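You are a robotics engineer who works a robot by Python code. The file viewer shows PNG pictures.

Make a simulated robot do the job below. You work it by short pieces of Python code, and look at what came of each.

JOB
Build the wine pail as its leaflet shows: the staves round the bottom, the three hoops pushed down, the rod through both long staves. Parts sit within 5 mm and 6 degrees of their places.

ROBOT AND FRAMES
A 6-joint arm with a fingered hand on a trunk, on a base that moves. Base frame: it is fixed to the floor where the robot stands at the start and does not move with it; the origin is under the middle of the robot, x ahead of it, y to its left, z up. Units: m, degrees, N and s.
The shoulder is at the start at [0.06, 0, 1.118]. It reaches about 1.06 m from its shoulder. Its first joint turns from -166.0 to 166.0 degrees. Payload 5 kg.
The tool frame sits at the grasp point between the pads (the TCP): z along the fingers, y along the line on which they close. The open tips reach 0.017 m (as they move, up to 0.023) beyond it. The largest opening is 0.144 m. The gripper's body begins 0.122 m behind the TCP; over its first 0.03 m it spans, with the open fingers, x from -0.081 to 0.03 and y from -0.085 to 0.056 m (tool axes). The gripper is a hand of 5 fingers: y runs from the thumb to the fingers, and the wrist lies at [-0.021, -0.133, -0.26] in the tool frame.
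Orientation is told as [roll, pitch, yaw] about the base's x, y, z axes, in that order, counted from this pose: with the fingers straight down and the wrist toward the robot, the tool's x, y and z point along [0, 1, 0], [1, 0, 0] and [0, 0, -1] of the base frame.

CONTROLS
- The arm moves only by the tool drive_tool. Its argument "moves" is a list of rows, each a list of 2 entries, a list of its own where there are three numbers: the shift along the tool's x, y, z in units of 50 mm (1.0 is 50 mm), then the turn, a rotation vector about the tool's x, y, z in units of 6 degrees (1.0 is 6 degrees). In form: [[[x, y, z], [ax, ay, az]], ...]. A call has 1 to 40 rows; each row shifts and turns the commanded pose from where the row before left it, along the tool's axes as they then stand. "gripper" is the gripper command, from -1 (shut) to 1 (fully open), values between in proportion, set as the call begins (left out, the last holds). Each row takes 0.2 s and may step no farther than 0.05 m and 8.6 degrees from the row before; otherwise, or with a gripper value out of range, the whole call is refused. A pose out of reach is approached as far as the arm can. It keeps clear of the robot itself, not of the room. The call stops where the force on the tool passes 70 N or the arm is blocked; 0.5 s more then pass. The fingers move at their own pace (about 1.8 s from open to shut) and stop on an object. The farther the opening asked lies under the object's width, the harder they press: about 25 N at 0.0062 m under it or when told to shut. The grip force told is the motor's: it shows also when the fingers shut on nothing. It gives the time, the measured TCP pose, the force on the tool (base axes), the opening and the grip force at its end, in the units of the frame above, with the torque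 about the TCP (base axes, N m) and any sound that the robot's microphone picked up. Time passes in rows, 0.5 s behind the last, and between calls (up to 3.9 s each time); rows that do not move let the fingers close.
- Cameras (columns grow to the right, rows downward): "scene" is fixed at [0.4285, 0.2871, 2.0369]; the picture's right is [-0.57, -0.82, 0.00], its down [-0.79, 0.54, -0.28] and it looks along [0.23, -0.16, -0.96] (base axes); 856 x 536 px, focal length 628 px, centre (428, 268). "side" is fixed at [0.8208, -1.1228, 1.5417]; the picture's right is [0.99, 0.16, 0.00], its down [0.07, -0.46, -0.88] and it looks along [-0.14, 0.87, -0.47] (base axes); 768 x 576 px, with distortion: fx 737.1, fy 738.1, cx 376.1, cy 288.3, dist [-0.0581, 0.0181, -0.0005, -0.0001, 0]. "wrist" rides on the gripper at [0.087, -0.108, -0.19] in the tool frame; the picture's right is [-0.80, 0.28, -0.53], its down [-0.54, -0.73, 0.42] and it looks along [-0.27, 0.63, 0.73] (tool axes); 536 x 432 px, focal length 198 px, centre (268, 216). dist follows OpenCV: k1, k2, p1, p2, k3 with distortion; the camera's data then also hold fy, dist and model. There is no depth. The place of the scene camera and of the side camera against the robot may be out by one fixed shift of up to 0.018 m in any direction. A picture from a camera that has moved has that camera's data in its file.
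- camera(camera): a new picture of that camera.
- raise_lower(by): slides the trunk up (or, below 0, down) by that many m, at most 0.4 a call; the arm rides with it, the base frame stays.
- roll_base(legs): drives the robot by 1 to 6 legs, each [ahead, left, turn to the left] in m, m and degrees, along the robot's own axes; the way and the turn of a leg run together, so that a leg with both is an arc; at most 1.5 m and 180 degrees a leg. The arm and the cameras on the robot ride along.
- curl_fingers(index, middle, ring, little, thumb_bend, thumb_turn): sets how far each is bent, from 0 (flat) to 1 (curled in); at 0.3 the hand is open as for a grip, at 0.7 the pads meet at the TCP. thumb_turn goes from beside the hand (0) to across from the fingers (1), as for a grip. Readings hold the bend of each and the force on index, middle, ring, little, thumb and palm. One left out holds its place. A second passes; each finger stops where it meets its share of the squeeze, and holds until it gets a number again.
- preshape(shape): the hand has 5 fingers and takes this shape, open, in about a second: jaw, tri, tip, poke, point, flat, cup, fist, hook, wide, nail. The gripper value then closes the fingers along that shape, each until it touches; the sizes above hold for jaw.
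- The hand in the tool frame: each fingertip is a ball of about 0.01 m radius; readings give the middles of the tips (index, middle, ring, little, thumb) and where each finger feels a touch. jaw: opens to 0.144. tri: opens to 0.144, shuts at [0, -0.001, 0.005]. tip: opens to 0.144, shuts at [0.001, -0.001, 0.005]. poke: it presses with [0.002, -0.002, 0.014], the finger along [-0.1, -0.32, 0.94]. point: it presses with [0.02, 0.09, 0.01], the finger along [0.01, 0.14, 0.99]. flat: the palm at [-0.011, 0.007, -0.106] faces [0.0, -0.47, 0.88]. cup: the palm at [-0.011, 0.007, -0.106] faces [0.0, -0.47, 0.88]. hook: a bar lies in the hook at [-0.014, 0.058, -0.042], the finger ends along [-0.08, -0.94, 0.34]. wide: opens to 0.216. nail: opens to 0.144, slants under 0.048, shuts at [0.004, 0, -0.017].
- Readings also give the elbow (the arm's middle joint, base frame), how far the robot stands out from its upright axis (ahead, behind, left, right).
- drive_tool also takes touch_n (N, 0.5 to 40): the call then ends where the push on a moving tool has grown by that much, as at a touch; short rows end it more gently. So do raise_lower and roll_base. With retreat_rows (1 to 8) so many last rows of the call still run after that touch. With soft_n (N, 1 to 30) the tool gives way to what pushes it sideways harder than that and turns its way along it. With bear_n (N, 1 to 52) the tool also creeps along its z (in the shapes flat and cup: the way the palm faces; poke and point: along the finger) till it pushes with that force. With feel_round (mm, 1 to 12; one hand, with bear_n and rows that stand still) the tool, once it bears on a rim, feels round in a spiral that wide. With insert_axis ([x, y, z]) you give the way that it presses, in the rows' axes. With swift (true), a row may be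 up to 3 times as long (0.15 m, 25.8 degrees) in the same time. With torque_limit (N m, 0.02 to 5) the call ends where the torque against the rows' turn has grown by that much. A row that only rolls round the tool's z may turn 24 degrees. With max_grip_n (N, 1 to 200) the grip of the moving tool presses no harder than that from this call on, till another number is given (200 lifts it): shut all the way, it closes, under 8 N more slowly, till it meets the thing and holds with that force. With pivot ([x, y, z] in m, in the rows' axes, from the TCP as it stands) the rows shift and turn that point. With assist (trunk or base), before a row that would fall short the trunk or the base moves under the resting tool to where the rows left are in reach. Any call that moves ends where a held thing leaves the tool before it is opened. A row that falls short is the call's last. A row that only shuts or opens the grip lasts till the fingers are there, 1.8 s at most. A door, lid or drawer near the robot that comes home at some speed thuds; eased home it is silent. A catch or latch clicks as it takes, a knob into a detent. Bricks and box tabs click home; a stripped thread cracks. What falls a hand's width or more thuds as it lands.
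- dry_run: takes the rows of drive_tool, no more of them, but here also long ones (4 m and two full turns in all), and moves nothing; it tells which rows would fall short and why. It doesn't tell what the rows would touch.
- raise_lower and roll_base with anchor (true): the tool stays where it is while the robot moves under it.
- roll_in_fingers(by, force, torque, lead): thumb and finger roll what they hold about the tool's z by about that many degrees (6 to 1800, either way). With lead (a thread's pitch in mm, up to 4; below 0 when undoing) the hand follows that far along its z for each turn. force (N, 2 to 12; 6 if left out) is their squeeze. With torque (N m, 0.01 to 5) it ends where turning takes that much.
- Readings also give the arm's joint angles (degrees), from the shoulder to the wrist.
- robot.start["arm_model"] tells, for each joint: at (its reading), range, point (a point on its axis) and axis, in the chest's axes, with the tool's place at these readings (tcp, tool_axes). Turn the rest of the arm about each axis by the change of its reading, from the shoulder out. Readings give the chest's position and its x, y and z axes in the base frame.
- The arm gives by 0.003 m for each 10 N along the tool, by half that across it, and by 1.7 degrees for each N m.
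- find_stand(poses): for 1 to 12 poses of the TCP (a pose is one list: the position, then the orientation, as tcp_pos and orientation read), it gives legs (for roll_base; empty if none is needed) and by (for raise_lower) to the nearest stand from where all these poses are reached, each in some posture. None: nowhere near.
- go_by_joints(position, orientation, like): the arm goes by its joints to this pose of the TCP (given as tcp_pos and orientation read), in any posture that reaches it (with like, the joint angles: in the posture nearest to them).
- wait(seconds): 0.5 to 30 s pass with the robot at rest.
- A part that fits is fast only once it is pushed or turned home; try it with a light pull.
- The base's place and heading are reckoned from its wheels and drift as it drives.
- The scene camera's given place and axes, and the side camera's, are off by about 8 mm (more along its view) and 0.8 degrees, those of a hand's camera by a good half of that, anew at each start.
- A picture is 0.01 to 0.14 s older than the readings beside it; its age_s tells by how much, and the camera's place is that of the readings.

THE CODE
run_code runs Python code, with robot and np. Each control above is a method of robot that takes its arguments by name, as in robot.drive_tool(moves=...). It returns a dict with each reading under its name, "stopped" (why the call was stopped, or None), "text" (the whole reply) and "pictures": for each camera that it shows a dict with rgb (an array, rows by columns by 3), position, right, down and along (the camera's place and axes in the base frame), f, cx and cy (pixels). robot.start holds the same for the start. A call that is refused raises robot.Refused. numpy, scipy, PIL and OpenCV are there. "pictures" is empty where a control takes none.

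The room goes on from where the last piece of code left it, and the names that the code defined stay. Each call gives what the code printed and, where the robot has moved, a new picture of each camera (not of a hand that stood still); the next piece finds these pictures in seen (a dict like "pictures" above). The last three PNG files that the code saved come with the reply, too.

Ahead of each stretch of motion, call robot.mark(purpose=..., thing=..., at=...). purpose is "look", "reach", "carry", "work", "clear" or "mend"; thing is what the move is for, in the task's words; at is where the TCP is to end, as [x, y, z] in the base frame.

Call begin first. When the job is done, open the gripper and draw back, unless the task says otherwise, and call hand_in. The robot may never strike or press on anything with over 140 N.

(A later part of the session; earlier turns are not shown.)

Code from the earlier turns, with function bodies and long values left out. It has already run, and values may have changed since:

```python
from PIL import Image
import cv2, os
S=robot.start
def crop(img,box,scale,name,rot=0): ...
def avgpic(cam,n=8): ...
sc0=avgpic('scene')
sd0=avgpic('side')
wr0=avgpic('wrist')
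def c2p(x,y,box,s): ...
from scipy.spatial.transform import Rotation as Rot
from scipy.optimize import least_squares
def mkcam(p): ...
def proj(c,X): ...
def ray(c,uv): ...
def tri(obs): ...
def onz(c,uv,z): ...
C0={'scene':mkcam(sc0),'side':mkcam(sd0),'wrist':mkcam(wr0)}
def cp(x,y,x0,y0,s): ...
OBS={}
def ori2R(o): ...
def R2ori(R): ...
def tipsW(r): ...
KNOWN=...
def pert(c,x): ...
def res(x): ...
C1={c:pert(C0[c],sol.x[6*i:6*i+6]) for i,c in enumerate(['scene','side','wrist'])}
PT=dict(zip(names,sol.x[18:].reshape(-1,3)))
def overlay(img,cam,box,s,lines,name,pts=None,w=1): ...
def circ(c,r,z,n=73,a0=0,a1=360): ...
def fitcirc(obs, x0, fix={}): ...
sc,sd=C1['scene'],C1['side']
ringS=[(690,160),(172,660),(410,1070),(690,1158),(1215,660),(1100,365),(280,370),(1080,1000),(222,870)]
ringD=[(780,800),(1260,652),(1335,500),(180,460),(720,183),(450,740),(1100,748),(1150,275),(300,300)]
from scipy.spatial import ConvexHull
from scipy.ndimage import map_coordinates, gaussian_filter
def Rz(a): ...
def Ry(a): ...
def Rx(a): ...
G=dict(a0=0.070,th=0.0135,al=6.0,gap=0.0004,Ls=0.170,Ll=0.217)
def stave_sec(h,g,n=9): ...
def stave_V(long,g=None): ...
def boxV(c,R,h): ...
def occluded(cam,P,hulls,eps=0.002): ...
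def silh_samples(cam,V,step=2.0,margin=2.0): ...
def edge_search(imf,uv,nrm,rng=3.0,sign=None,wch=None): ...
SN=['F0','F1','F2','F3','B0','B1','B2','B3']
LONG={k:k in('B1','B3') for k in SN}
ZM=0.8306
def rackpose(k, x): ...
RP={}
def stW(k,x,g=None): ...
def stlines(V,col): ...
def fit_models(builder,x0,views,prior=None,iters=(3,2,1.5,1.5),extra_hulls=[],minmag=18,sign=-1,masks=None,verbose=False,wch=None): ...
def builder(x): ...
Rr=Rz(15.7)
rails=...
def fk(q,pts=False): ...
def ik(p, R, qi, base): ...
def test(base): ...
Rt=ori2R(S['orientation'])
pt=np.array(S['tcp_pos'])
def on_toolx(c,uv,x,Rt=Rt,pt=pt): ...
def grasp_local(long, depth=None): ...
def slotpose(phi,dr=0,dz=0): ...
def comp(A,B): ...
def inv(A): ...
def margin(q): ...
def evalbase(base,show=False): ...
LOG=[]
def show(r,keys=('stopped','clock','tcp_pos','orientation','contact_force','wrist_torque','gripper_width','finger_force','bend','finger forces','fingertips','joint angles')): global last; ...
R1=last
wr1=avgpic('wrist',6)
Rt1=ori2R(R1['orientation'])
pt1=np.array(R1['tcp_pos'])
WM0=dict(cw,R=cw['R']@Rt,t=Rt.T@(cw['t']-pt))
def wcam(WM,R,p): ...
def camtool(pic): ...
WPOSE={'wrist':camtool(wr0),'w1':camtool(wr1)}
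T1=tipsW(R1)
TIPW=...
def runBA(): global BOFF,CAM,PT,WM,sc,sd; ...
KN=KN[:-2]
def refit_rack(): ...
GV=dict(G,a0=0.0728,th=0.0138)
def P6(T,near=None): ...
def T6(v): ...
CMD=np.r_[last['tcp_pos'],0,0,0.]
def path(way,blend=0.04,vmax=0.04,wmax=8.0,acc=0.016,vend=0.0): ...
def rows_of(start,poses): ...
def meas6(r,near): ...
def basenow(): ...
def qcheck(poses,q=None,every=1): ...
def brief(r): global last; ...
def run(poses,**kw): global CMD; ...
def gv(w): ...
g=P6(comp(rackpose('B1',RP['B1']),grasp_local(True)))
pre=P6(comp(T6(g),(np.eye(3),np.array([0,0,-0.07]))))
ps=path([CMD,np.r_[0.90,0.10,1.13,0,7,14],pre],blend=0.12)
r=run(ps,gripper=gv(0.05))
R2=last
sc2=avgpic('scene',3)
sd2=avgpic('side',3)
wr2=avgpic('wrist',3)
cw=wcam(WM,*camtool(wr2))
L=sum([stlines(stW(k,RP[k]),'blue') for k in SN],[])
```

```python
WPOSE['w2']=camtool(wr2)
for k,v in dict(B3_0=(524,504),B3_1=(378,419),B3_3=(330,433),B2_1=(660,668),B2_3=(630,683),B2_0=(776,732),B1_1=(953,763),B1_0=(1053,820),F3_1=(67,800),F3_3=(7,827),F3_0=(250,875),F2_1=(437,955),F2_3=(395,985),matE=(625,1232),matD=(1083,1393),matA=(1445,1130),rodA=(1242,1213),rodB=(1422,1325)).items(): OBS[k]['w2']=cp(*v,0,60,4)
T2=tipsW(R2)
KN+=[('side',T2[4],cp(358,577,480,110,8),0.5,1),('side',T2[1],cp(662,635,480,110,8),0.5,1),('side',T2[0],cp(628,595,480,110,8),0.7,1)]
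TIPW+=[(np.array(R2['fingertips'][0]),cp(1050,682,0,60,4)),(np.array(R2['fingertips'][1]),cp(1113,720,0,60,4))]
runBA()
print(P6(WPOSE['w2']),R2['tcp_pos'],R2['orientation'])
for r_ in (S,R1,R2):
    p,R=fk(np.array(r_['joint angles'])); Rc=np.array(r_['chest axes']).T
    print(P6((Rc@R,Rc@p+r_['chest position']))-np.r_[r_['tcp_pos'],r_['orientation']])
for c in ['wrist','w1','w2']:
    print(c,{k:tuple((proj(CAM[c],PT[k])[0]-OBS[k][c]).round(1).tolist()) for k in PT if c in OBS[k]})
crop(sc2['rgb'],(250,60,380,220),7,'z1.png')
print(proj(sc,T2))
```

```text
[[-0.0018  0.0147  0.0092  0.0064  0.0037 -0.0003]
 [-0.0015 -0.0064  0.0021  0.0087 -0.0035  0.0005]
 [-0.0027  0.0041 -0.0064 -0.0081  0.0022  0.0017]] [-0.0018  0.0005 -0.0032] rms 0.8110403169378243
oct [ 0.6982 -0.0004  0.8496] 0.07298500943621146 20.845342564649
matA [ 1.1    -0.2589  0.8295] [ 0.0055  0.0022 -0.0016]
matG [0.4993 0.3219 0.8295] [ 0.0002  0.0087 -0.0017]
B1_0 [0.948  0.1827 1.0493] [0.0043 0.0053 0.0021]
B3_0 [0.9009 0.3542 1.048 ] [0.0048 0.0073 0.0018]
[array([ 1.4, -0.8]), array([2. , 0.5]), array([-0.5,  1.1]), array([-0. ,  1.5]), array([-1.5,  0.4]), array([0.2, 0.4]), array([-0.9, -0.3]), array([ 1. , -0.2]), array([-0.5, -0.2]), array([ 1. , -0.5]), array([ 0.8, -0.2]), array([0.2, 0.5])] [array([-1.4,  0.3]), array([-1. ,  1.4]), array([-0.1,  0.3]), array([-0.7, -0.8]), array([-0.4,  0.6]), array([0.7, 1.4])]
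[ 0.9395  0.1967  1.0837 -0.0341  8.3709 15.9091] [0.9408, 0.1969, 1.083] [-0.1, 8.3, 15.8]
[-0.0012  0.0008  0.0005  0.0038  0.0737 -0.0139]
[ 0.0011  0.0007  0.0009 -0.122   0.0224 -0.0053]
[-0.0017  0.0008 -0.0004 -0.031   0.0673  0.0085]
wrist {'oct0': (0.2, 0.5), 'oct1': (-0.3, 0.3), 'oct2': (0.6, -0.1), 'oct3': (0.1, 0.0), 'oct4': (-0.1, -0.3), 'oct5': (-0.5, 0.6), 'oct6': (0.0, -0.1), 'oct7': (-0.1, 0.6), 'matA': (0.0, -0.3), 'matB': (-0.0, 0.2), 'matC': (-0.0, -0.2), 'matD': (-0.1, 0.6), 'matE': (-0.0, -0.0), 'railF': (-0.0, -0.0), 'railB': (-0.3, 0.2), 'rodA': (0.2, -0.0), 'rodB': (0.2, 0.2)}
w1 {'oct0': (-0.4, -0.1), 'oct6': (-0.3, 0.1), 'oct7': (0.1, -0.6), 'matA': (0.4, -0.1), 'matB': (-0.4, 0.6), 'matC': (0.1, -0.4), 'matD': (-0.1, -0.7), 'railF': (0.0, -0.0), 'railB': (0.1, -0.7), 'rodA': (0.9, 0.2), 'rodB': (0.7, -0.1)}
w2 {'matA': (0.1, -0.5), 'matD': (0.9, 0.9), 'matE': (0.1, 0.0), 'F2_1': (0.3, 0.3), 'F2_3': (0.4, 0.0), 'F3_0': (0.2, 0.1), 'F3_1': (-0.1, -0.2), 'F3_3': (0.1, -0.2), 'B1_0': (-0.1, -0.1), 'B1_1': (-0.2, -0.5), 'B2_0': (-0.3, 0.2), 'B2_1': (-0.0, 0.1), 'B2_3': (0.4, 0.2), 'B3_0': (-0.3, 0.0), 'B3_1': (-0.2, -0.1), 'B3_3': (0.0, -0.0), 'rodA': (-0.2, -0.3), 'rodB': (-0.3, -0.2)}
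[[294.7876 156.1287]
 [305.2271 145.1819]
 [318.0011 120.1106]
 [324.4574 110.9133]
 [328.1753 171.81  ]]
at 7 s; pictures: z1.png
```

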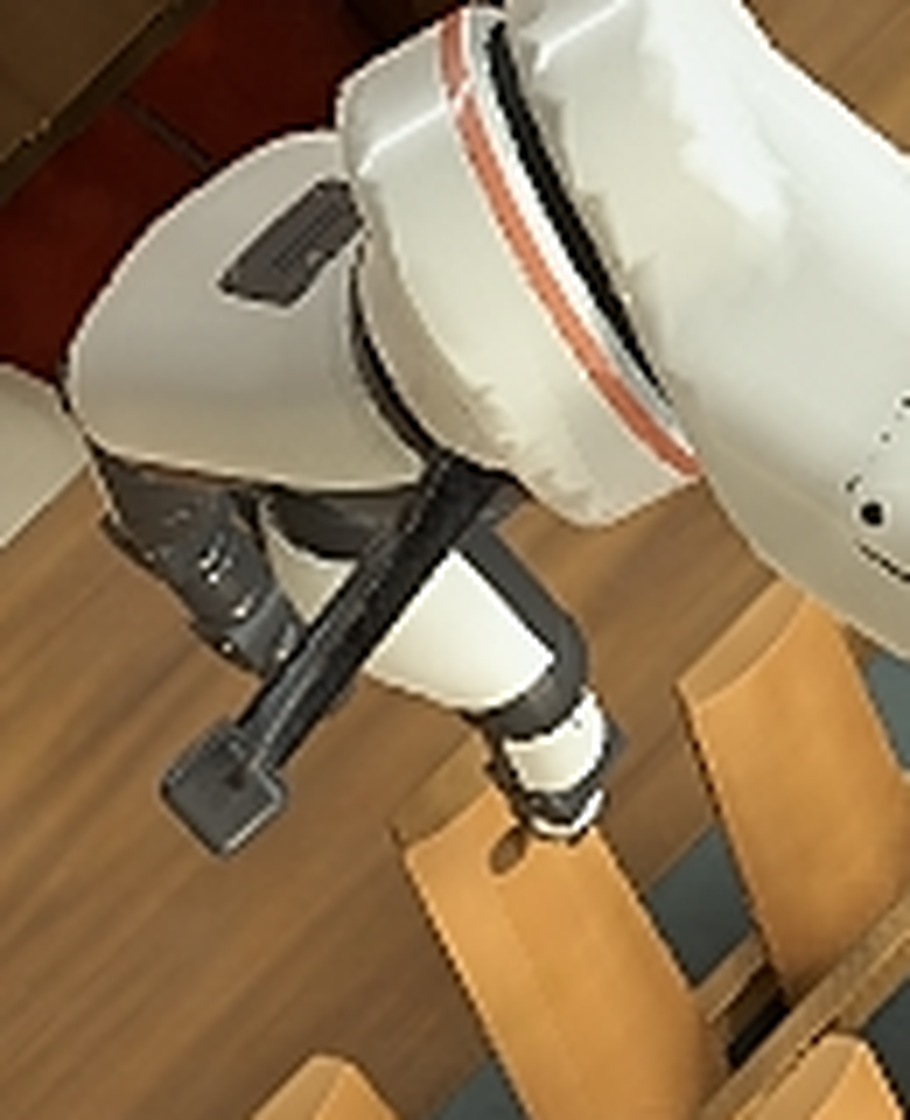

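```python
ZM=PT['matA'][2]
for k in SN:
    top=(PT[k+'_0']+PT[k+'_1'])/2; L=0.2195 if LONG[k] else 0.171
    f=top-Rz(15.7)@np.array([L*np.tan(np.radians(7.9)),0,L]); RP[k]=np.array([f[0],f[1],ZM,15.7,1.4,0])
d0=np.r_[PT['railF'][:2]-np.array([0.8373,0.0346])]
rails=[ConvexHull(boxV(np.array([c[0]+d0[0],c[1]+d0[1],0.843]),Rr,np.array([0.0045,0.178,0.013]))).equations for c in [(0.7932,0.2036),(0.884,0.2305),(0.8145,0.2096),(0.9055,0.2365)]]
def builder(x):
    g=dict(G,a0=x[0],th=x[1],al=x[2],Ls=x[3],Ll=x[4])
    return [stW(k,[x[7+2*i],x[8+2*i],ZM,x[5],x[6],0],g) for i,k in enumerate(SN)]
x0=np.r_[0.0725,0.0135,6.5,0.171,0.2195,15.7,1.4,np.concatenate([RP[k][:2] for k in SN])]
mw=lambda uv,P: ~((uv[:,0]>235)&(uv[:,1]>275)&(uv[:,1]<325))
x,s,_=fit_models(builder,x0,[(sc,sc0['rgb'].astype(float)),(sd,sd0['rgb'].astype(float)),(CAM['w2'],wr2['rgb'].astype(float))],extra_hulls=rails,verbose=True,wch=[1,0,-1],masks=[None,None,mw])
print(x)
GV=dict(G,a0=x[0],th=x[1],al=x[2],Ls=x[3],Ll=x[4])
for i,k in enumerate(SN): RP[k]=np.array([x[7+2*i],x[8+2*i],ZM,x[5],x[6],0])
L=sum([stlines(stW(k,RP[k],GV),'blue') for k in SN],[])
overlay(wr2['rgb'],CAM['w2'],(0,150,320,400),5,L,'z1.png')
print('ring top',fitcirc([(sc,cp(*p,425,200,12)) for p in ringS]+[(sd,cp(*p,335,295,12)) for p in ringD],np.array([0.6975,-0.003,0.087,0.85]))[0])
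```

```text
n [234, 167, 165] med px 0.17609318099020557
[ 0.0723  0.0152  6.6008  0.17    0.2176 15.9373  1.259   0.8464  0.0835  0.8248  0.1688  0.8004  0.2543  0.7751  0.3397  0.9386  0.1097  0.9154  0.1949
  0.8911  0.2801  0.8673  0.3655]
ring top [0.698  0.0001 0.0863 0.8483]
at 7 s; pictures: z1.png
```

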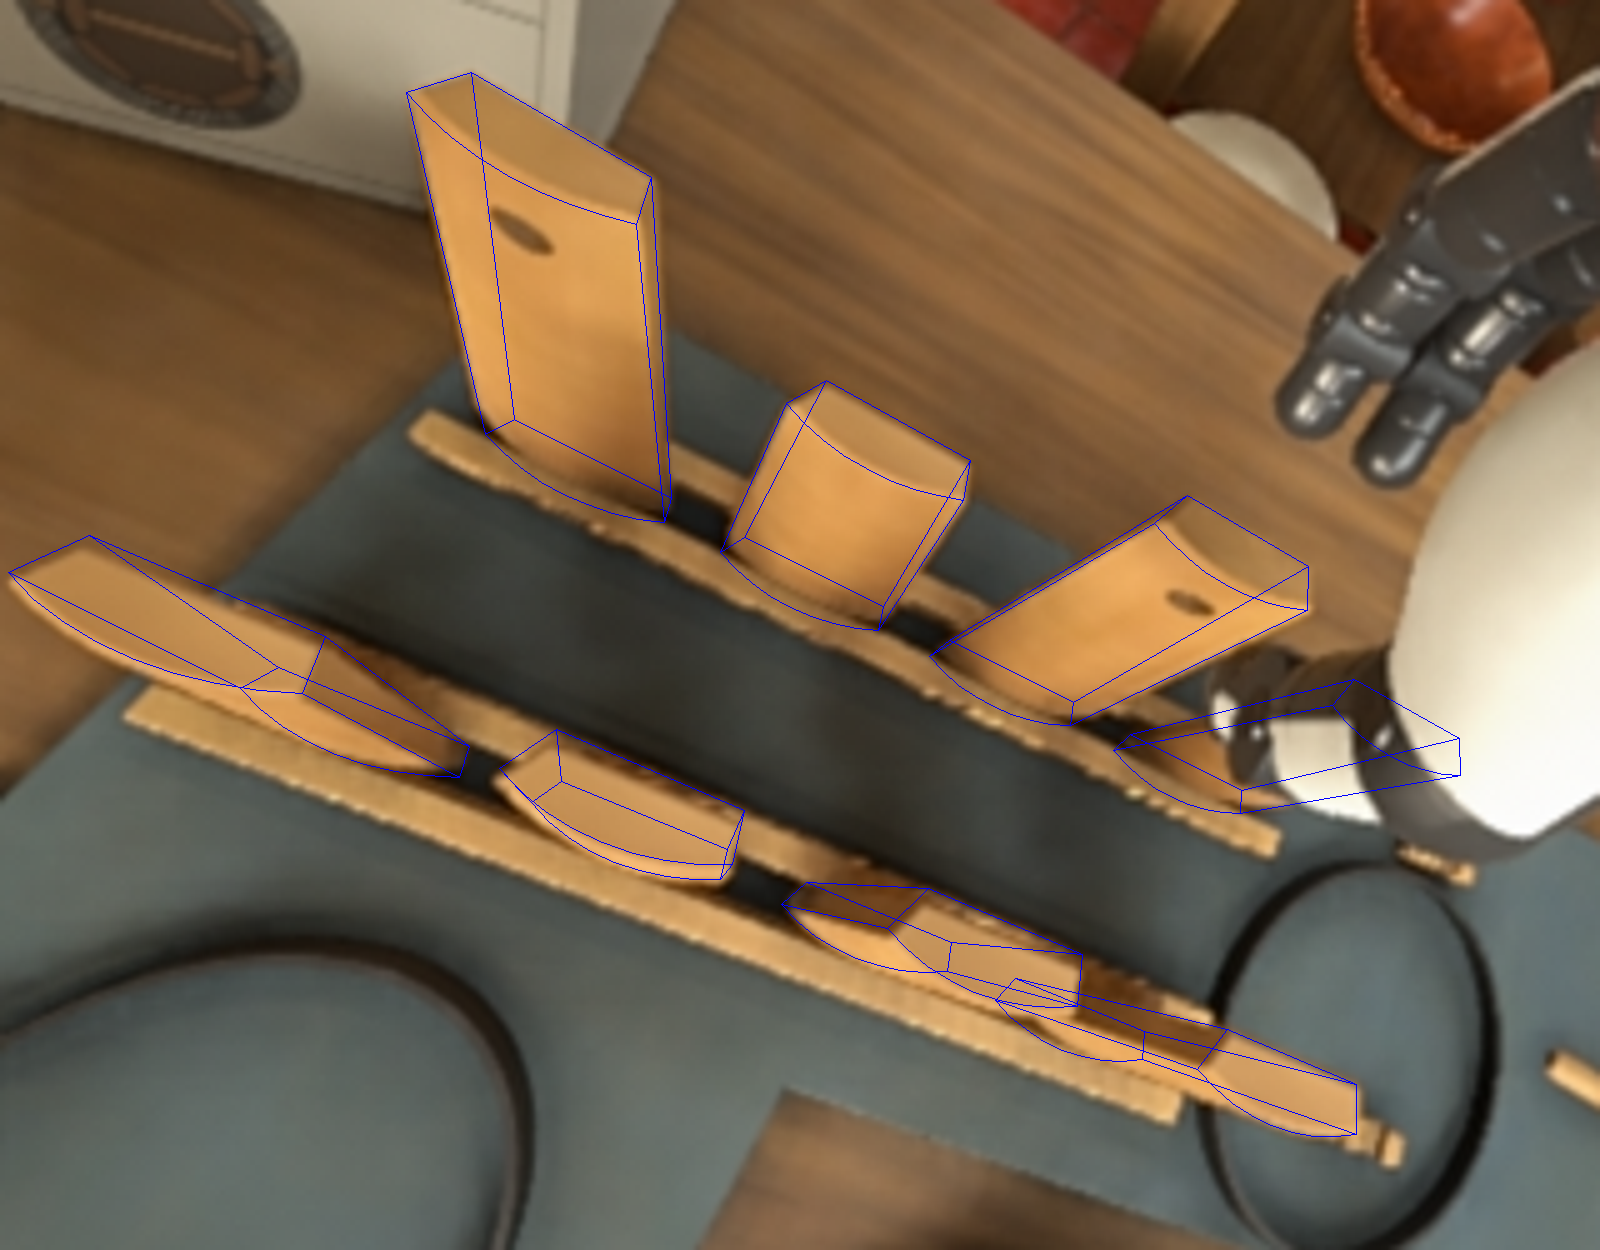

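```python
G.update(a0=0.071,th=0.014,al=6.6,Ls=0.170,Ll=0.2176)
for k in SN: RP[k][:3]-=Rz(RP[k][3])@np.array([0.0006,0,0])
GV0=dict(GV)
def stave_VV(long): return stave_V(long,GV0)+np.array([0.0006,0,0])
def best6(r,pic=None,near=None):
    near=CMD[5] if near is None else near
    a=meas6(r,near); p,R=fk(np.array(r['joint angles'])); Rc=np.array(r['chest axes']).T
    L=[a,a]
    if pic is not None: L.append(P6(camtool(pic),near))
    return np.mean(L,0)
CMD=best6(R2,wr2)
g=P6(comp(rackpose('B1',RP['B1']),grasp_local(True))); print(CMD,g)
mid=P6(comp(T6(g),(np.eye(3),np.array([0,0,-0.04]))))
r=run(path([CMD,mid,g],blend=0.02,vmax=0.025,acc=0.012))
r=robot.drive_tool(moves=[[[0,0,0],[0,0,0]]],gripper=-1); brief(r); print(r['fingertips'],r['bend']); print(r['text'])
```

```text
[ 0.9404  0.1968  1.0832 -0.078   8.3236 15.8364] [ 0.9323  0.1997  1.0118  0.      7.859  15.9373]
t 9.5 stop None | tcp [0.932, 0.2002, 1.0108] [0.1, 7.4, 16.4] | F [-0.4, 0.3, 0.1] T [-0.03, -0.03, 0.0] | w 0.0497 grip 0.1 [0.0, 0.0, 0.1, 0.0, 0.1, 0.0] | q [-16.1, 36.8, 0.0, 71.2, -12.6, 49.4, -13.4]
   joints allow a turn about the tool's z of : [80.0, -60.0]
  meas-cmd [-0.3  0.5 -1.   0.1 -0.5  0.5]
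t 11.4 stop None | tcp [0.9321, 0.1996, 1.0117] [0.1, 7.5, 16.4] | F [0.1, 0.3, 0.4] T [0.02, -0.03, -0.01] | w 0.009 grip 25.1 [7.2, 5.9, 0.0, 0.0, 13.0, 0.1] | q [-16.1, 36.9, 0.0, 71.0, -12.6, 49.4, -13.4]
   mean force : [0.2, 0.06, 0.29]
   touch : [[0.0126, 0.0047, 0.0057], [-0.0125, 0.0055, 0.0058], None, None, [0.0005, -0.0099, 0.0037]]
   joints allow a turn about the tool's z of : [80.0, -60.0]
[[0.0129, 0.0123, 0.0061], [-0.0135, 0.012, 0.006], [-0.0361, -0.0102, -0.0802], [-0.0513, -0.0112, -0.0896], [0.0001, -0.0185, 0.0033]] [0.68, 0.69, 0.96, 0.97, 0.66, 1.0]
clock: 11.4
tcp_pos: [0.9321, 0.1996, 1.0117]
orientation: [0.1, 7.5, 16.4]
contact_force: [0.1, 0.3, 0.4]
mean force: [0.2, 0.06, 0.29]
wrist_torque: [0.02, -0.03, -0.01]
gripper_width: 0.009
finger_force: 25.1
shape: tri
bend: [0.68, 0.69, 0.96, 0.97, 0.66, 1.0]
finger forces: [7.2, 5.9, 0.0, 0.0, 13.0, 0.1]
fingertips: [[0.0129, 0.0123, 0.0061], [-0.0135, 0.012, 0.006], [-0.0361, -0.0102, -0.0802], [-0.0513, -0.0112, -0.0896], [0.0001, -0.0185, 0.0033]]
touch: [[0.0126, 0.0047, 0.0057], [-0.0125, 0.0055, 0.0058], -, -, [0.0005, -0.0099, 0.0037]]
joint angles: [-16.1, 36.9, 0.0, 71.0, -12.6, 49.4, -13.4]
elbow: [0.4573, 0.0371, 1.377]
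joints allow a turn about the tool's z of: [80.0, -60.0]
trunk travel left (down, up): [-0.527, 0.063]
robot x, y, heading: [0.1591, -0.0263, -0.2]
stands out: [0.852, 0.319, 0.319, 0.319]
chest position: [0.1622, -0.0282, 1.1167]
chest axes: [[1.0, -0.0002, -0.0016], [0.0002, 1.0, -0.001], [0.0016, 0.001, 1.0]]
at 11 s; pictures: scene, wrist, side
```

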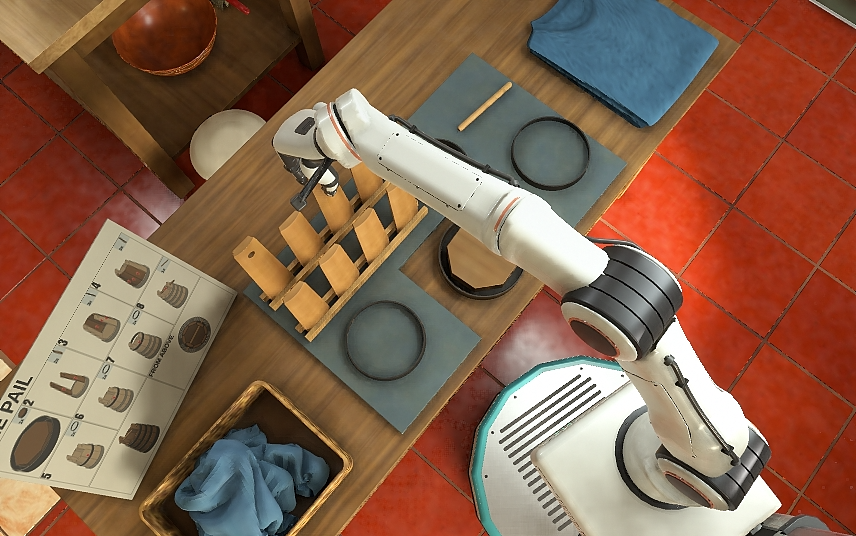

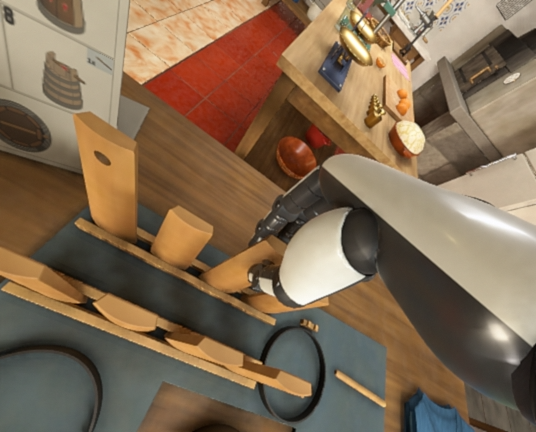

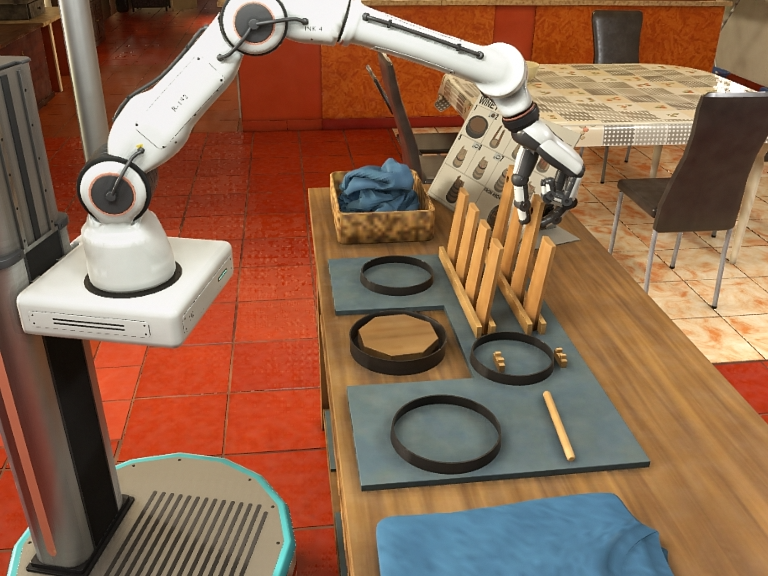

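```python
O=np.array([PT['oct%d'%i] for i in range(8)]); PC=O.mean(0)[:2]; PH0=20.85; ZO=O[:,2].mean(); ZF=0.8225
Hh=inv(grasp_local(True)); Hh=(Hh[0],Hh[1]+np.array([0,-0.0025,0]))   # stave in tool frame
def tool_for(T,Hh,near): return P6(comp(T,inv(Hh)),near)
hov=tool_for(slotpose(PH0+180,0.0,0.04),Hh,20)
up=T6(CMD)[0][:,2]*-1
w1=CMD+np.r_[up*0.04,0,0,0]
w2=CMD+np.r_[-0.02,-0.01,0.205,0,0,0]
w3=np.r_[0.76,0.09,CMD[2]+0.20,hov[3:]]
w4=hov+np.r_[0,0,0.07,0,0,0]
ps=path([CMD,w1,w2,w3,w4,hov],blend=[0.02,0.05,0.1,0.06]); qcheck(ps)
def mind(Va,Vb):
    # signed separation of two convex sets (separating-axis on face normals and a few edge pairs), lower bound
    best=-1e9
    for A,B in((Va,Vb),(Vb,Va)):
        e=ConvexHull(A).equations; best=max(best,(B@e[:,:3].T+e[:,3]).min(0).max())
    return best
def held_clear(ps,Hh,long,obst):
    out=[]
    for a,b in zip(np.r_[[CMD],ps[:-1]],ps):
        m=1e9
        for t in(0.5,1):
            R,p=comp(T6(a+(b-a)*t),Hh); V=stave_V(long)@R.T+p
            m=min([m]+[mind(V,W) for W in obst])
        out.append(m)
    return (np.array(out)*1000).round(0)
INRACK=[k for k in SN if k!='B1']
print(held_clear(ps,Hh,True,[stW(k,RP[k]) for k in INRACK]))
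robot.mark(purpose='carry',thing='first long stave',at=list(tool_for(slotpose(PH0+180),Hh,20)[:3]))
r=run(ps); print(r['fingertips'])
def snap(n=3):
    global PS,PD,PW
    PS=avgpic('scene',n); PD=avgpic('side',n); PW=avgpic('wrist',n)
snap()
def octlines(col='red'):
    a=np.radians(PH0-22.5+45*np.arange(9)); return [(np.c_[PC[0]+0.073*np.cos(a),PC[1]+0.073*np.sin(a),np.full(9,ZO)],col),(circ(PC,0.0863,0.8483),col)]
def multi(ims,name):
    H=max(i.height for i in ims); W=sum(i.width for i in ims); o=Image.new('RGB',(W,H)); x=0
    for i in ims: o.paste(i,(x,0)); x+=i.width
    o.save(name)
def boxof(cam,P,m=8):
    uv=proj(cam,P); a=np.floor(uv.min(0)-m).astype(int); b=np.ceil(uv.max(0)+m).astype(int); return (a[0],a[1],b[0],b[1])
def view3(L,P,name,Hpx=700,cw=None,which=(0,1,2)):
    cw=cw or wcam(WM,*camtool(PW)); ims=[]
    for i,(pic,cam) in enumerate(((PS,sc),(PD,sd),(PW,cw))):
        if i not in which: continue
        b=boxof(cam,P); ims.append(overlay(pic['rgb'],cam,b,Hpx/max(b[3]-b[1],b[2]-b[0]),L,None))
    multi(ims,name)
Tt=T6(best6(last,PW)); R,p=comp(Tt,Hh); V=stave_VV(True)@R.T+p
view3(stlines(V,'blue')+octlines(),np.r_[V,circ(PC,0.087,0.83)],'z1.png')
```

```text
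q min [-16. -15.   0.  53. -22.  44. -56.] max [  8.  37.   0. 130.  12.  78. -14.] maxstep [ 4.  7.  0. 10.  4.  6.  5.] err 0.0
[ 22.  22.  22.  23.  29.  26.  26.  33.  33.  64.  97. 128. 158. 185. 209. 224. 228. 227.]
t 16.2 stop None | tcp [0.6481, -0.0217, 1.0411] [-0.1, 6.5, 21.3] | F [-0.4, 0.7, -1.3] T [-0.03, 0.01, 0.0] | w 0.0077 grip 25.0 [11.7, 11.8, 0.1, 0.1, 23.2, 0.0] | q [8.5, -12.8, 0.0, 130.4, 12.8, 44.0, -57.3]
   touch : [[0.0122, 0.0042, 0.0055], [-0.0118, 0.0051, 0.0047], None, None, [-0.0015, -0.0099, 0.0042]]
   joints allow a turn about the tool's z of : [10.0, -100.0]
  meas-cmd [ 0.7 -1.9 -3.7 -0.1 -0.1  0.4]
[[0.0121, 0.012, 0.0068], [-0.0121, 0.0131, 0.0046], [-0.0361, -0.0068, -0.0924], [-0.0531, -0.0075, -0.1003], [-0.0009, -0.0175, 0.0037]]
at 16 s; pictures: scene, wrist, side, z1.png
```

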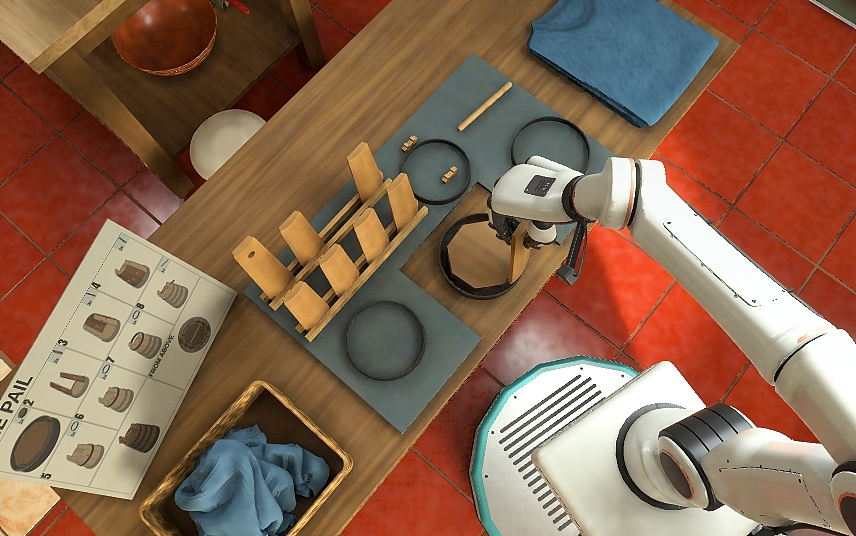

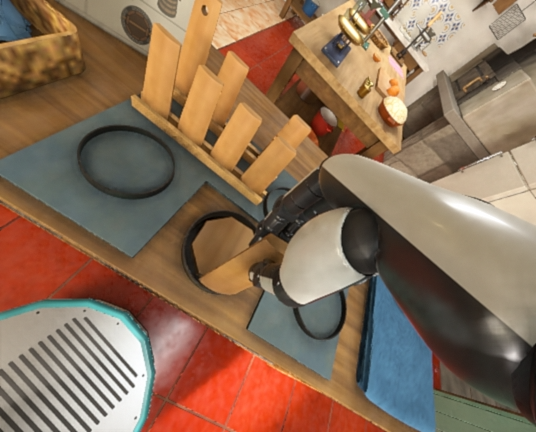

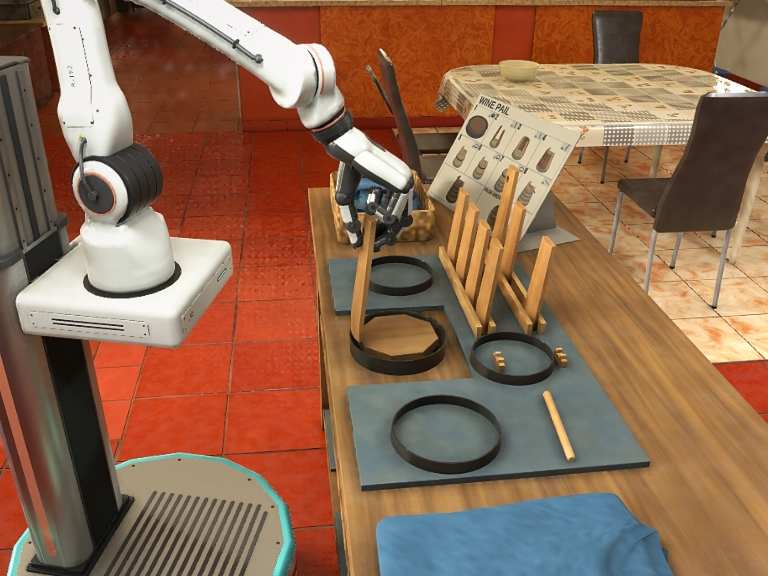

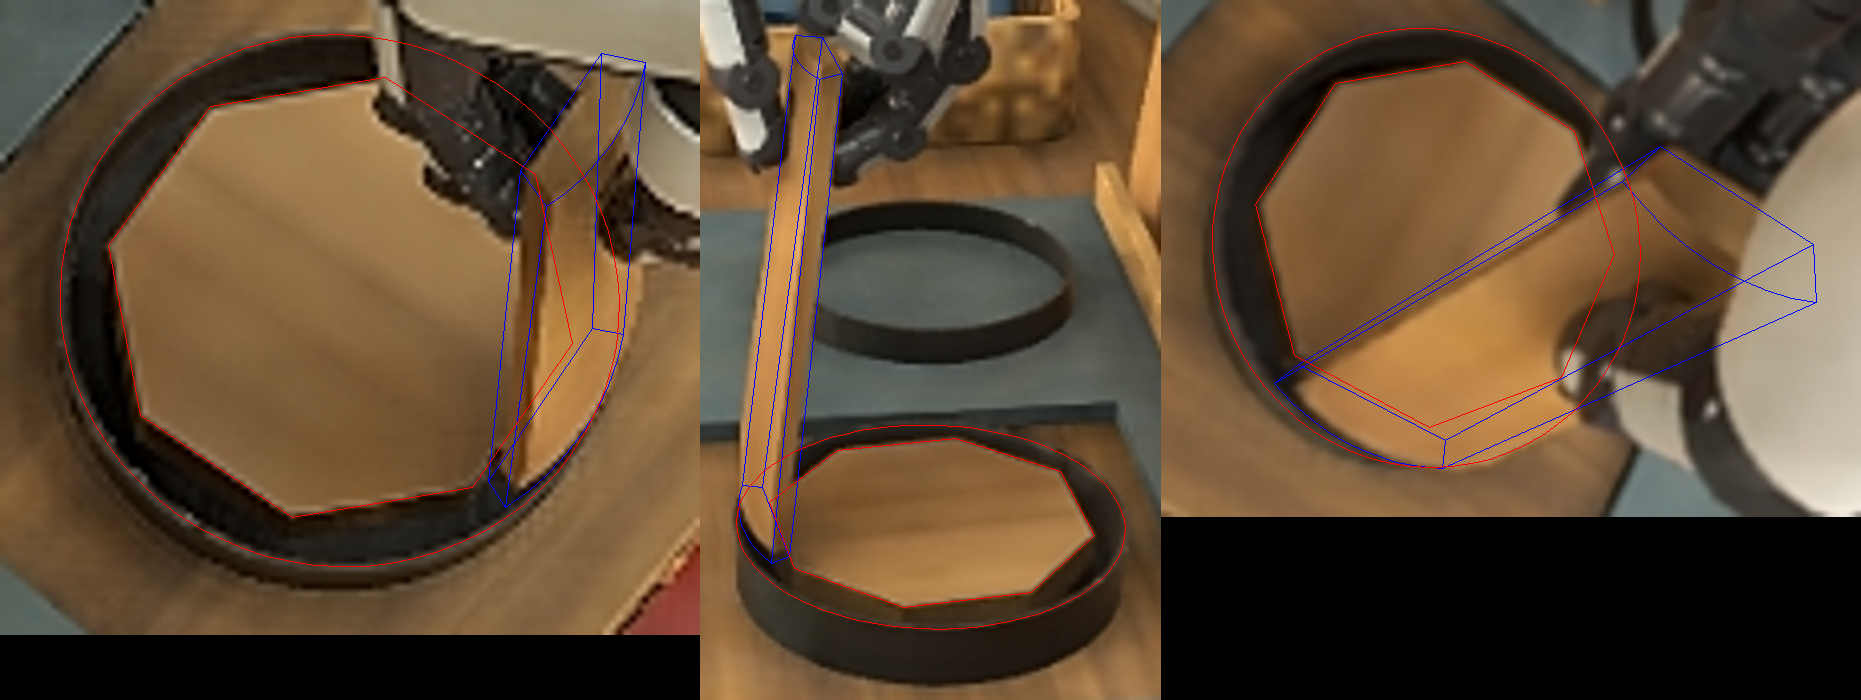

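```python
from scipy.optimize import minimize
def hand_caps(r,Tt=None,flat=False):
    f=np.array(r['fingertips']); caps=[]
    def ch(P,rad):
        for a,b,q in zip(P[:-1],P[1:],rad): caps.append((np.array(a,float),np.array(b,float),q))
    def mix(tip,shut,opn,y0,y1):
        t=np.clip((abs(tip[1])-y0)/(y1-y0),-0.2,1.2); return [np.array(a)*(1-t)+np.array(b)*t for a,b in zip(shut,opn)]
    ch([f[4]]+mix(f[4],[(0.001,-0.031,-0.021),(0.004,-0.044,-0.072)],[(0,-0.072,-0.026),(0.003,-0.055,-0.076)],0.018,0.083)+[(0.005,-0.045,-0.125)],[0.011,0.013,0.022])
    ch([f[0]]+mix(f[0],[(0.012,0.03,-0.008),(0.012,0.048,-0.042)],[(0.012,0.079,-0.02),(0.012,0.068,-0.056)],0.012,0.081)+[(0.012,0.04,-0.11)],[0.010,0.011,0.012])
    ch([f[1]]+mix(f[1],[(-0.013,0.036,-0.005),(-0.014,0.066,-0.04)],[(-0.014,0.094,-0.016),(-0.014,0.093,-0.057)],0.012,0.082)+[(-0.014,0.052,-0.11)],[0.010,0.011,0.012])
    if f[2][1]<0.0 and f[2][2]<-0.05:
        ch([f[2],(-0.036,-0.002,-0.058),(-0.036,0.036,-0.046),(-0.037,0.042,-0.109)],[0.01,0.011,0.011]); ch([f[3],(-0.055,-0.003,-0.064),(-0.058,0.022,-0.058),(-0.06,0.029,-0.108)],[0.01,0.01,0.011])
    else:
        ch([f[2],(-0.037,0.042,-0.109)],[0.012]); ch([f[3],(-0.06,0.029,-0.108)],[0.011])
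    for x,y in((0.012,0.03),(-0.014,0.04),(-0.037,0.032),(-0.06,0.02)): ch([(x,y,-0.118),(x*0.7-0.006,-0.06,-0.165)],[0.02])
    ch([(-0.021,-0.07,-0.18),(-0.021,-0.133,-0.26)],[0.05]); ch([(0.087,-0.113,-0.2),(0.0,-0.09,-0.2)],[0.016])
    if Tt is None: return caps
    R,p=Tt; out=[(R@a+p,R@b+p,q) for a,b,q in caps]
    J=[np.array(r['chest position'])+x for x in fk(np.array(r['joint angles']),True)]
    out+=[(J[4],J[3],0.06),(J[3],J[2],0.07),(J[2],J[1],0.075)]
    return out
def cap_occ(cam,P,caps,mar=0.002,skipnear=False):
    occ=np.zeros(len(P),bool); D=P-cam['t']; L=np.linalg.norm(D,axis=1); D=D/L[:,None]
    for a,b,q in caps:
        Q=a+np.linspace(0,1,max(3,int(np.linalg.norm(b-a)/q*3)))[:,None]*(b-a)-cam['t']
        if np.linalg.norm(Q,axis=1).min()<q+0.005: continue
        t=D@Q.T; d2=(Q*Q).sum(1)[None]-t*t
        occ|=((d2<(q+mar)**2)&(t<L[:,None]+q*0.3)&(t>0)).any(1)
    return occ
def occl(cam,P,hulls,infl):
    return occluded(cam,P,[np.c_[e[:,:3],e[:,3]+0.0015-infl] for e in hulls],eps=0.0005)
def stave_edges(cam,V,step=1.5):
    n=len(V)//2; E={(i,(i+1)%n) for i in range(n)}|{(n+i,n+(i+1)%n) for i in range(n)}|{(i,i+n) for i in(0,1,2,n-1)}
    uv=proj(cam,V); h=ConvexHull(uv).vertices
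    for i,j in zip(h,np.roll(h,-1)):
        if (j,i) not in E: E.add((i,j))
    I=[];J=[];T=[]
    for i,j in E:
        L=np.linalg.norm(uv[j]-uv[i])
        if L<1.2: continue
        m=max(1,int(L/step))
        for t in (np.arange(m)+0.5)/m: I.append(i);J.append(j);T.append(t)
    return np.array(I),np.array(J),np.array(T)
def gradims(rgb,sig):
    a=np.sqrt(rgb.astype(np.float32))*16
    return np.stack([gaussian_filter(a[...,c],sig,order=o) for c in range(3) for o in((0,1),(1,0))],-1)
def gscore(Gi,uv,n):
    g=cv2.remap(Gi[...,:3],(uv[:,0]-0.5).astype(np.float32)[None],(uv[:,1]-0.5).astype(np.float32)[None],cv2.INTER_CUBIC)[0]
    h=cv2.remap(Gi[...,3:],(uv[:,0]-0.5).astype(np.float32)[None],(uv[:,1]-0.5).astype(np.float32)[None],cv2.INTER_CUBIC)[0]
    g=np.c_[g,h]; d=g[:,0::2]*n[:,:1]+g[:,1::2]*n[:,1:]
    return np.linalg.norm(d,axis=1)
class View:
    def __init__(s,pic,cam): s.cam=cam; s.rgb=pic['rgb']; s.g={}
    def G(s,sig):
        if sig not in s.g:
            a=gradims(s.rgb,sig); s.g[sig]=(np.ascontiguousarray(a[...,:3]),np.ascontiguousarray(a[...,3:]))
        return s.g[sig]
    def sc(s,sig,uv,n):
        A,B=s.G(sig); mx=(uv[:,0]-0.5).astype(np.float32)[None]; my=(uv[:,1]-0.5).astype(np.float32)[None]
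        g=np.c_[cv2.remap(A,mx,my,cv2.INTER_CUBIC)[0],cv2.remap(B,mx,my,cv2.INTER_CUBIC)[0]]
        return np.linalg.norm(g[:,0::2]*n[:,:1]+g[:,1::2]*n[:,1:],axis=1)
def ringocc(cam,P):
    # hidden by the bottom's ring or octagon
    D=cam['t']-P; occ=np.zeros(len(P),bool)
    for t in np.linspace(0,1,12):
        z=P[:,2]+t*(ZO+0.001-P[:,2]); Q=P+D*((z-P[:,2])/D[:,2])[:,None]; rr=np.linalg.norm(Q[:,:2]-PC,axis=1)
        occ|=(P[:,2]<ZO+0.001)
    return occ
def fit_body(Vl,T0,piv,sig6,views,caps=(),hulls=(),starts=None,edges=stave_edges,verbose=True,hide=ringocc,sigs=(1.6,0.8)):
    # pose = T0 * delta, delta turning about piv (body frame); x in mm and degrees
    def pose(x):
        R=Rot.from_rotvec(np.radians(x[3:6])).as_matrix(); return comp(T0,(R,piv-R@piv+x[:3]/1000))
    sig6=np.array(sig6,float)
    def prep(x):
        R,p=pose(x); V=Vl@R.T+p; me=ConvexHull(V).equations; out=[]
        for v in views:
            I,J,T=edges(v.cam,V); P=V[I]*(1-T[:,None])+V[J]*T[:,None]
            ok=~occl(v.cam,P,[me],-0.0006)&~occl(v.cam,P,hulls,-0.0003)&~cap_occ(v.cam,P,caps)
            if hide: ok&=~hide(v.cam,P)
            uv=proj(v.cam,P); ok&=(uv[:,0]>3)&(uv[:,1]>3)&(uv[:,0]<v.rgb.shape[1]-3)&(uv[:,1]<v.rgb.shape[0]-3)
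            tg=proj(v.cam,V[J])-proj(v.cam,V[I]); tg/=np.linalg.norm(tg,axis=1)[:,None]
            if ok.any(): out.append((v,(Vl[I]*(1-T[:,None])+Vl[J]*T[:,None])[ok],np.c_[tg[:,1],-tg[:,0]][ok]))
        return out
    def cost(x,pr,sig):
        R,p=pose(x); s=0
        for v,Pl,n in pr: s+=np.sqrt(v.sc(sig,proj(v.cam,Pl@R.T+p),n)+1.5).sum()
        return -s*0.25+0.5*((x/sig6)**2).sum()
    x=np.zeros(6); pr=prep(x)
    if starts is not None:
        c=[cost(s,pr,sigs[0]) for s in starts]; cand=[starts[i] for i in np.argsort(c)[:4]]
    else: cand=[x]
    res=[]
    for x in cand:
        for sig in sigs:
            x=minimize(lambda y:cost(y*sig6,pr,sig),x/sig6,method='BFGS',options=dict(eps=0.04,maxiter=25)).x*sig6
        res.append((cost(x,pr,sigs[-1]),x))
    res.sort(key=lambda a:a[0]); x=res[0][1]; pr=prep(x)
    x=minimize(lambda y:cost(y*sig6,pr,sigs[-1]),x/sig6,method='Powell',options=dict(xtol=0.01,ftol=1e-5,maxiter=6)).x*sig6
    if verbose: print('fit',x.round(2),[round(a[0],1) for a in res],[len(a[1]) for a in pr])
    return pose(x)
def relslot(T,phi):
    R,p=comp(inv(slotpose(phi)),T); e=Rot.from_matrix(R).as_euler('xyz',degrees=True)
    return np.r_[p*1000,e].round(2)   # inward, tangential, up (mm); roll, lean inward, twist (deg)
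def views_now():
    global CW
    CW=wcam(WM,*camtool(PW)); return [View(PS,sc),View(PD,sd),View(PW,CW)]
def measure_held(Hh,long,hulls=()):
    Tt=T6(best6(last,PW)); T0=comp(Tt,Hh); piv=inv(Hh)[1]
    st=[np.array([0,0,0,a,b,0.]) for a in np.arange(-6,6.1,1) for b in np.arange(-3,3.1,0.75)]
    T=fit_body(stave_VV(long),T0,piv,[2,2,2,4,3,2],views_now(),hand_caps(last,Tt),hulls,st)
    return T,comp(inv(Tt),T)
import time; t0=time.time()
T,H2=measure_held(Hh,True); print(time.time()-t0, relslot(T,PH0+180))
V=stave_VV(True)@T[0].T+T[1]
view3(stlines(V,'blue')+octlines(),np.r_[V,circ(PC,0.087,0.83)],'z1.png')
```

```text
fit [-0.55 -1.84  3.34 -0.48  0.86  1.04] [np.float64(-719.4), np.float64(-718.9), np.float64(-716.9), np.float64(-715.8)] [115, 308, 184]
6.509320497512817 [-3.5  -6.77 39.77 -0.57  0.75  1.52]
at 16 s; pictures: z1.png
```

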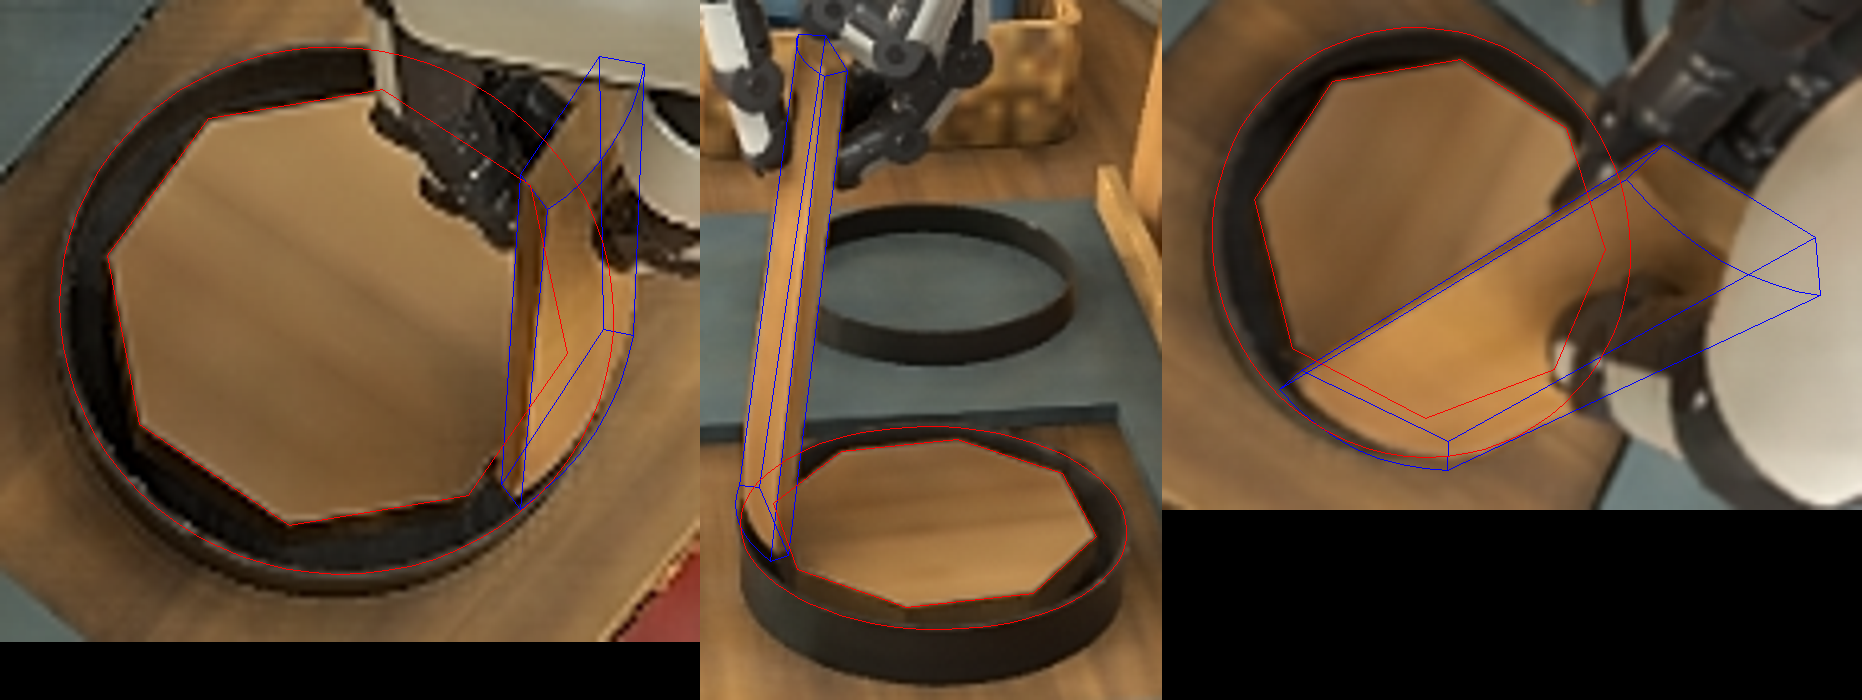

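```python
def woodmap(rgb):
    a=gaussian_filter(rgb.astype(np.float32),(0.5,0.5,0))
    return (np.clip(((a[...,0]-a[...,2])-22)/30,0,1)*np.clip((a[...,1]/(a[...,0]+1)-0.35)/0.1,0,1)).astype(np.float32)
def samp(im,uv): return cv2.remap(im,(uv[:,0]-0.5).astype(np.float32)[None],(uv[:,1]-0.5).astype(np.float32)[None],cv2.INTER_CUBIC)[0]
def fit_body(Vl,T0,piv,sig6,views,caps=(),hulls=(),starts=None,edges=stave_edges,verbose=True,hide=ringocc,sigs=(1.4,0.7),ncand=4):
    def pose(x):
        R=Rot.from_rotvec(np.radians(x[3:6])).as_matrix(); return comp(T0,(R,piv-R@piv+x[:3]/1000))
    sig6=np.array(sig6,float)
    for v in views:
        if not hasattr(v,'wood'): v.wood=woodmap(v.rgb)
    def prep(x):
        R,p=pose(x); V=Vl@R.T+p; me=ConvexHull(V).equations; out=[]
        for v in views:
            I,J,T=edges(v.cam,V); P=V[I]*(1-T[:,None])+V[J]*T[:,None]
            ok=~occl(v.cam,P,[me],-0.0006)&~occl(v.cam,P,hulls,-0.0003)&~cap_occ(v.cam,P,caps)
            if hide: ok&=~hide(v.cam,P)
            uv=proj(v.cam,P); ok&=(uv[:,0]>3)&(uv[:,1]>3)&(uv[:,0]<v.rgb.shape[1]-3)&(uv[:,1]<v.rgb.shape[0]-3)
            tg=proj(v.cam,V[J])-proj(v.cam,V[I]); tg/=np.linalg.norm(tg,axis=1)[:,None]; n=np.c_[tg[:,1],-tg[:,0]]
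            e2=ConvexHull(proj(v.cam,V)).equations; dd=uv@e2[:,:2].T+e2[:,2]; sil=dd.max(1)>-0.3
            n*=np.sign((n*e2[dd.argmax(1),:2]).sum(1)+1e-9)[:,None]
            if ok.any(): out.append((v,(Vl[I]*(1-T[:,None])+Vl[J]*T[:,None])[ok],n[ok],sil[ok]))
        return out
    def cost(x,pr,sig):
        R,p=pose(x); s=0
        for v,Pl,n,sil in pr:
            uv=proj(v.cam,Pl@R.T+p); w=np.clip(samp(v.wood,uv-n*1.1),0,1)
            s+=(np.sqrt(v.sc(sig,uv,n)+1.5)*np.where(sil,0.3+0.7*w,0.6*(0.3+0.7*w))).sum()
        return -s*0.25+0.5*((x/sig6)**2).sum()
    x=np.zeros(6); pr=prep(x)
    if starts is not None:
        c=[cost(s,pr,sigs[0]) for s in starts]; cand=[starts[i] for i in np.argsort(c)[:ncand]]
    else: cand=[x]
    res=[]
    for x in cand:
        for sig in sigs:
            x=minimize(lambda y:cost(y*sig6,pr,sig),x/sig6,method='Powell',options=dict(xtol=0.05,ftol=1e-4,maxiter=3),bounds=[(q-0.8,q+0.8) for q in x/sig6]).x*sig6
        res.append((cost(x,pr,sigs[-1]),x))
    res.sort(key=lambda a:a[0]); x=res[0][1]; pr=prep(x); y0=x/sig6
    x=minimize(lambda y:cost(y*sig6,pr,sigs[-1]),y0,method='Nelder-Mead',options=dict(xatol=0.01,fatol=0.01,maxfev=900,initial_simplex=np.r_[[y0],y0+0.15*np.eye(6)])).x*sig6
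    if verbose: print('fit',x.round(2),[round(float(a[0]),1) for a in res],[len(a[1]) for a in pr])
    return pose(x)
t0=time.time()
T,H2=measure_held(Hh,True); print(time.time()-t0, relslot(T,PH0+180))
V=stave_VV(True)@T[0].T+T[1]
view3(stlines(V,'blue')+octlines(),np.r_[V,circ(PC,0.087,0.83)],'z1.png')
view3(stlines(V,'blue')+octlines(),V[:11],'z2.png',600)
```

```text
fit [-0.68 -1.81  3.87 -0.74  0.63  0.79] [-608.4, -608.1, -607.6, -607.4] [115, 296, 183]
2.6348516941070557 [-2.9  -7.48 40.24 -0.83  0.53  1.27]
at 16 s; pictures: z1.png, z2.png
```

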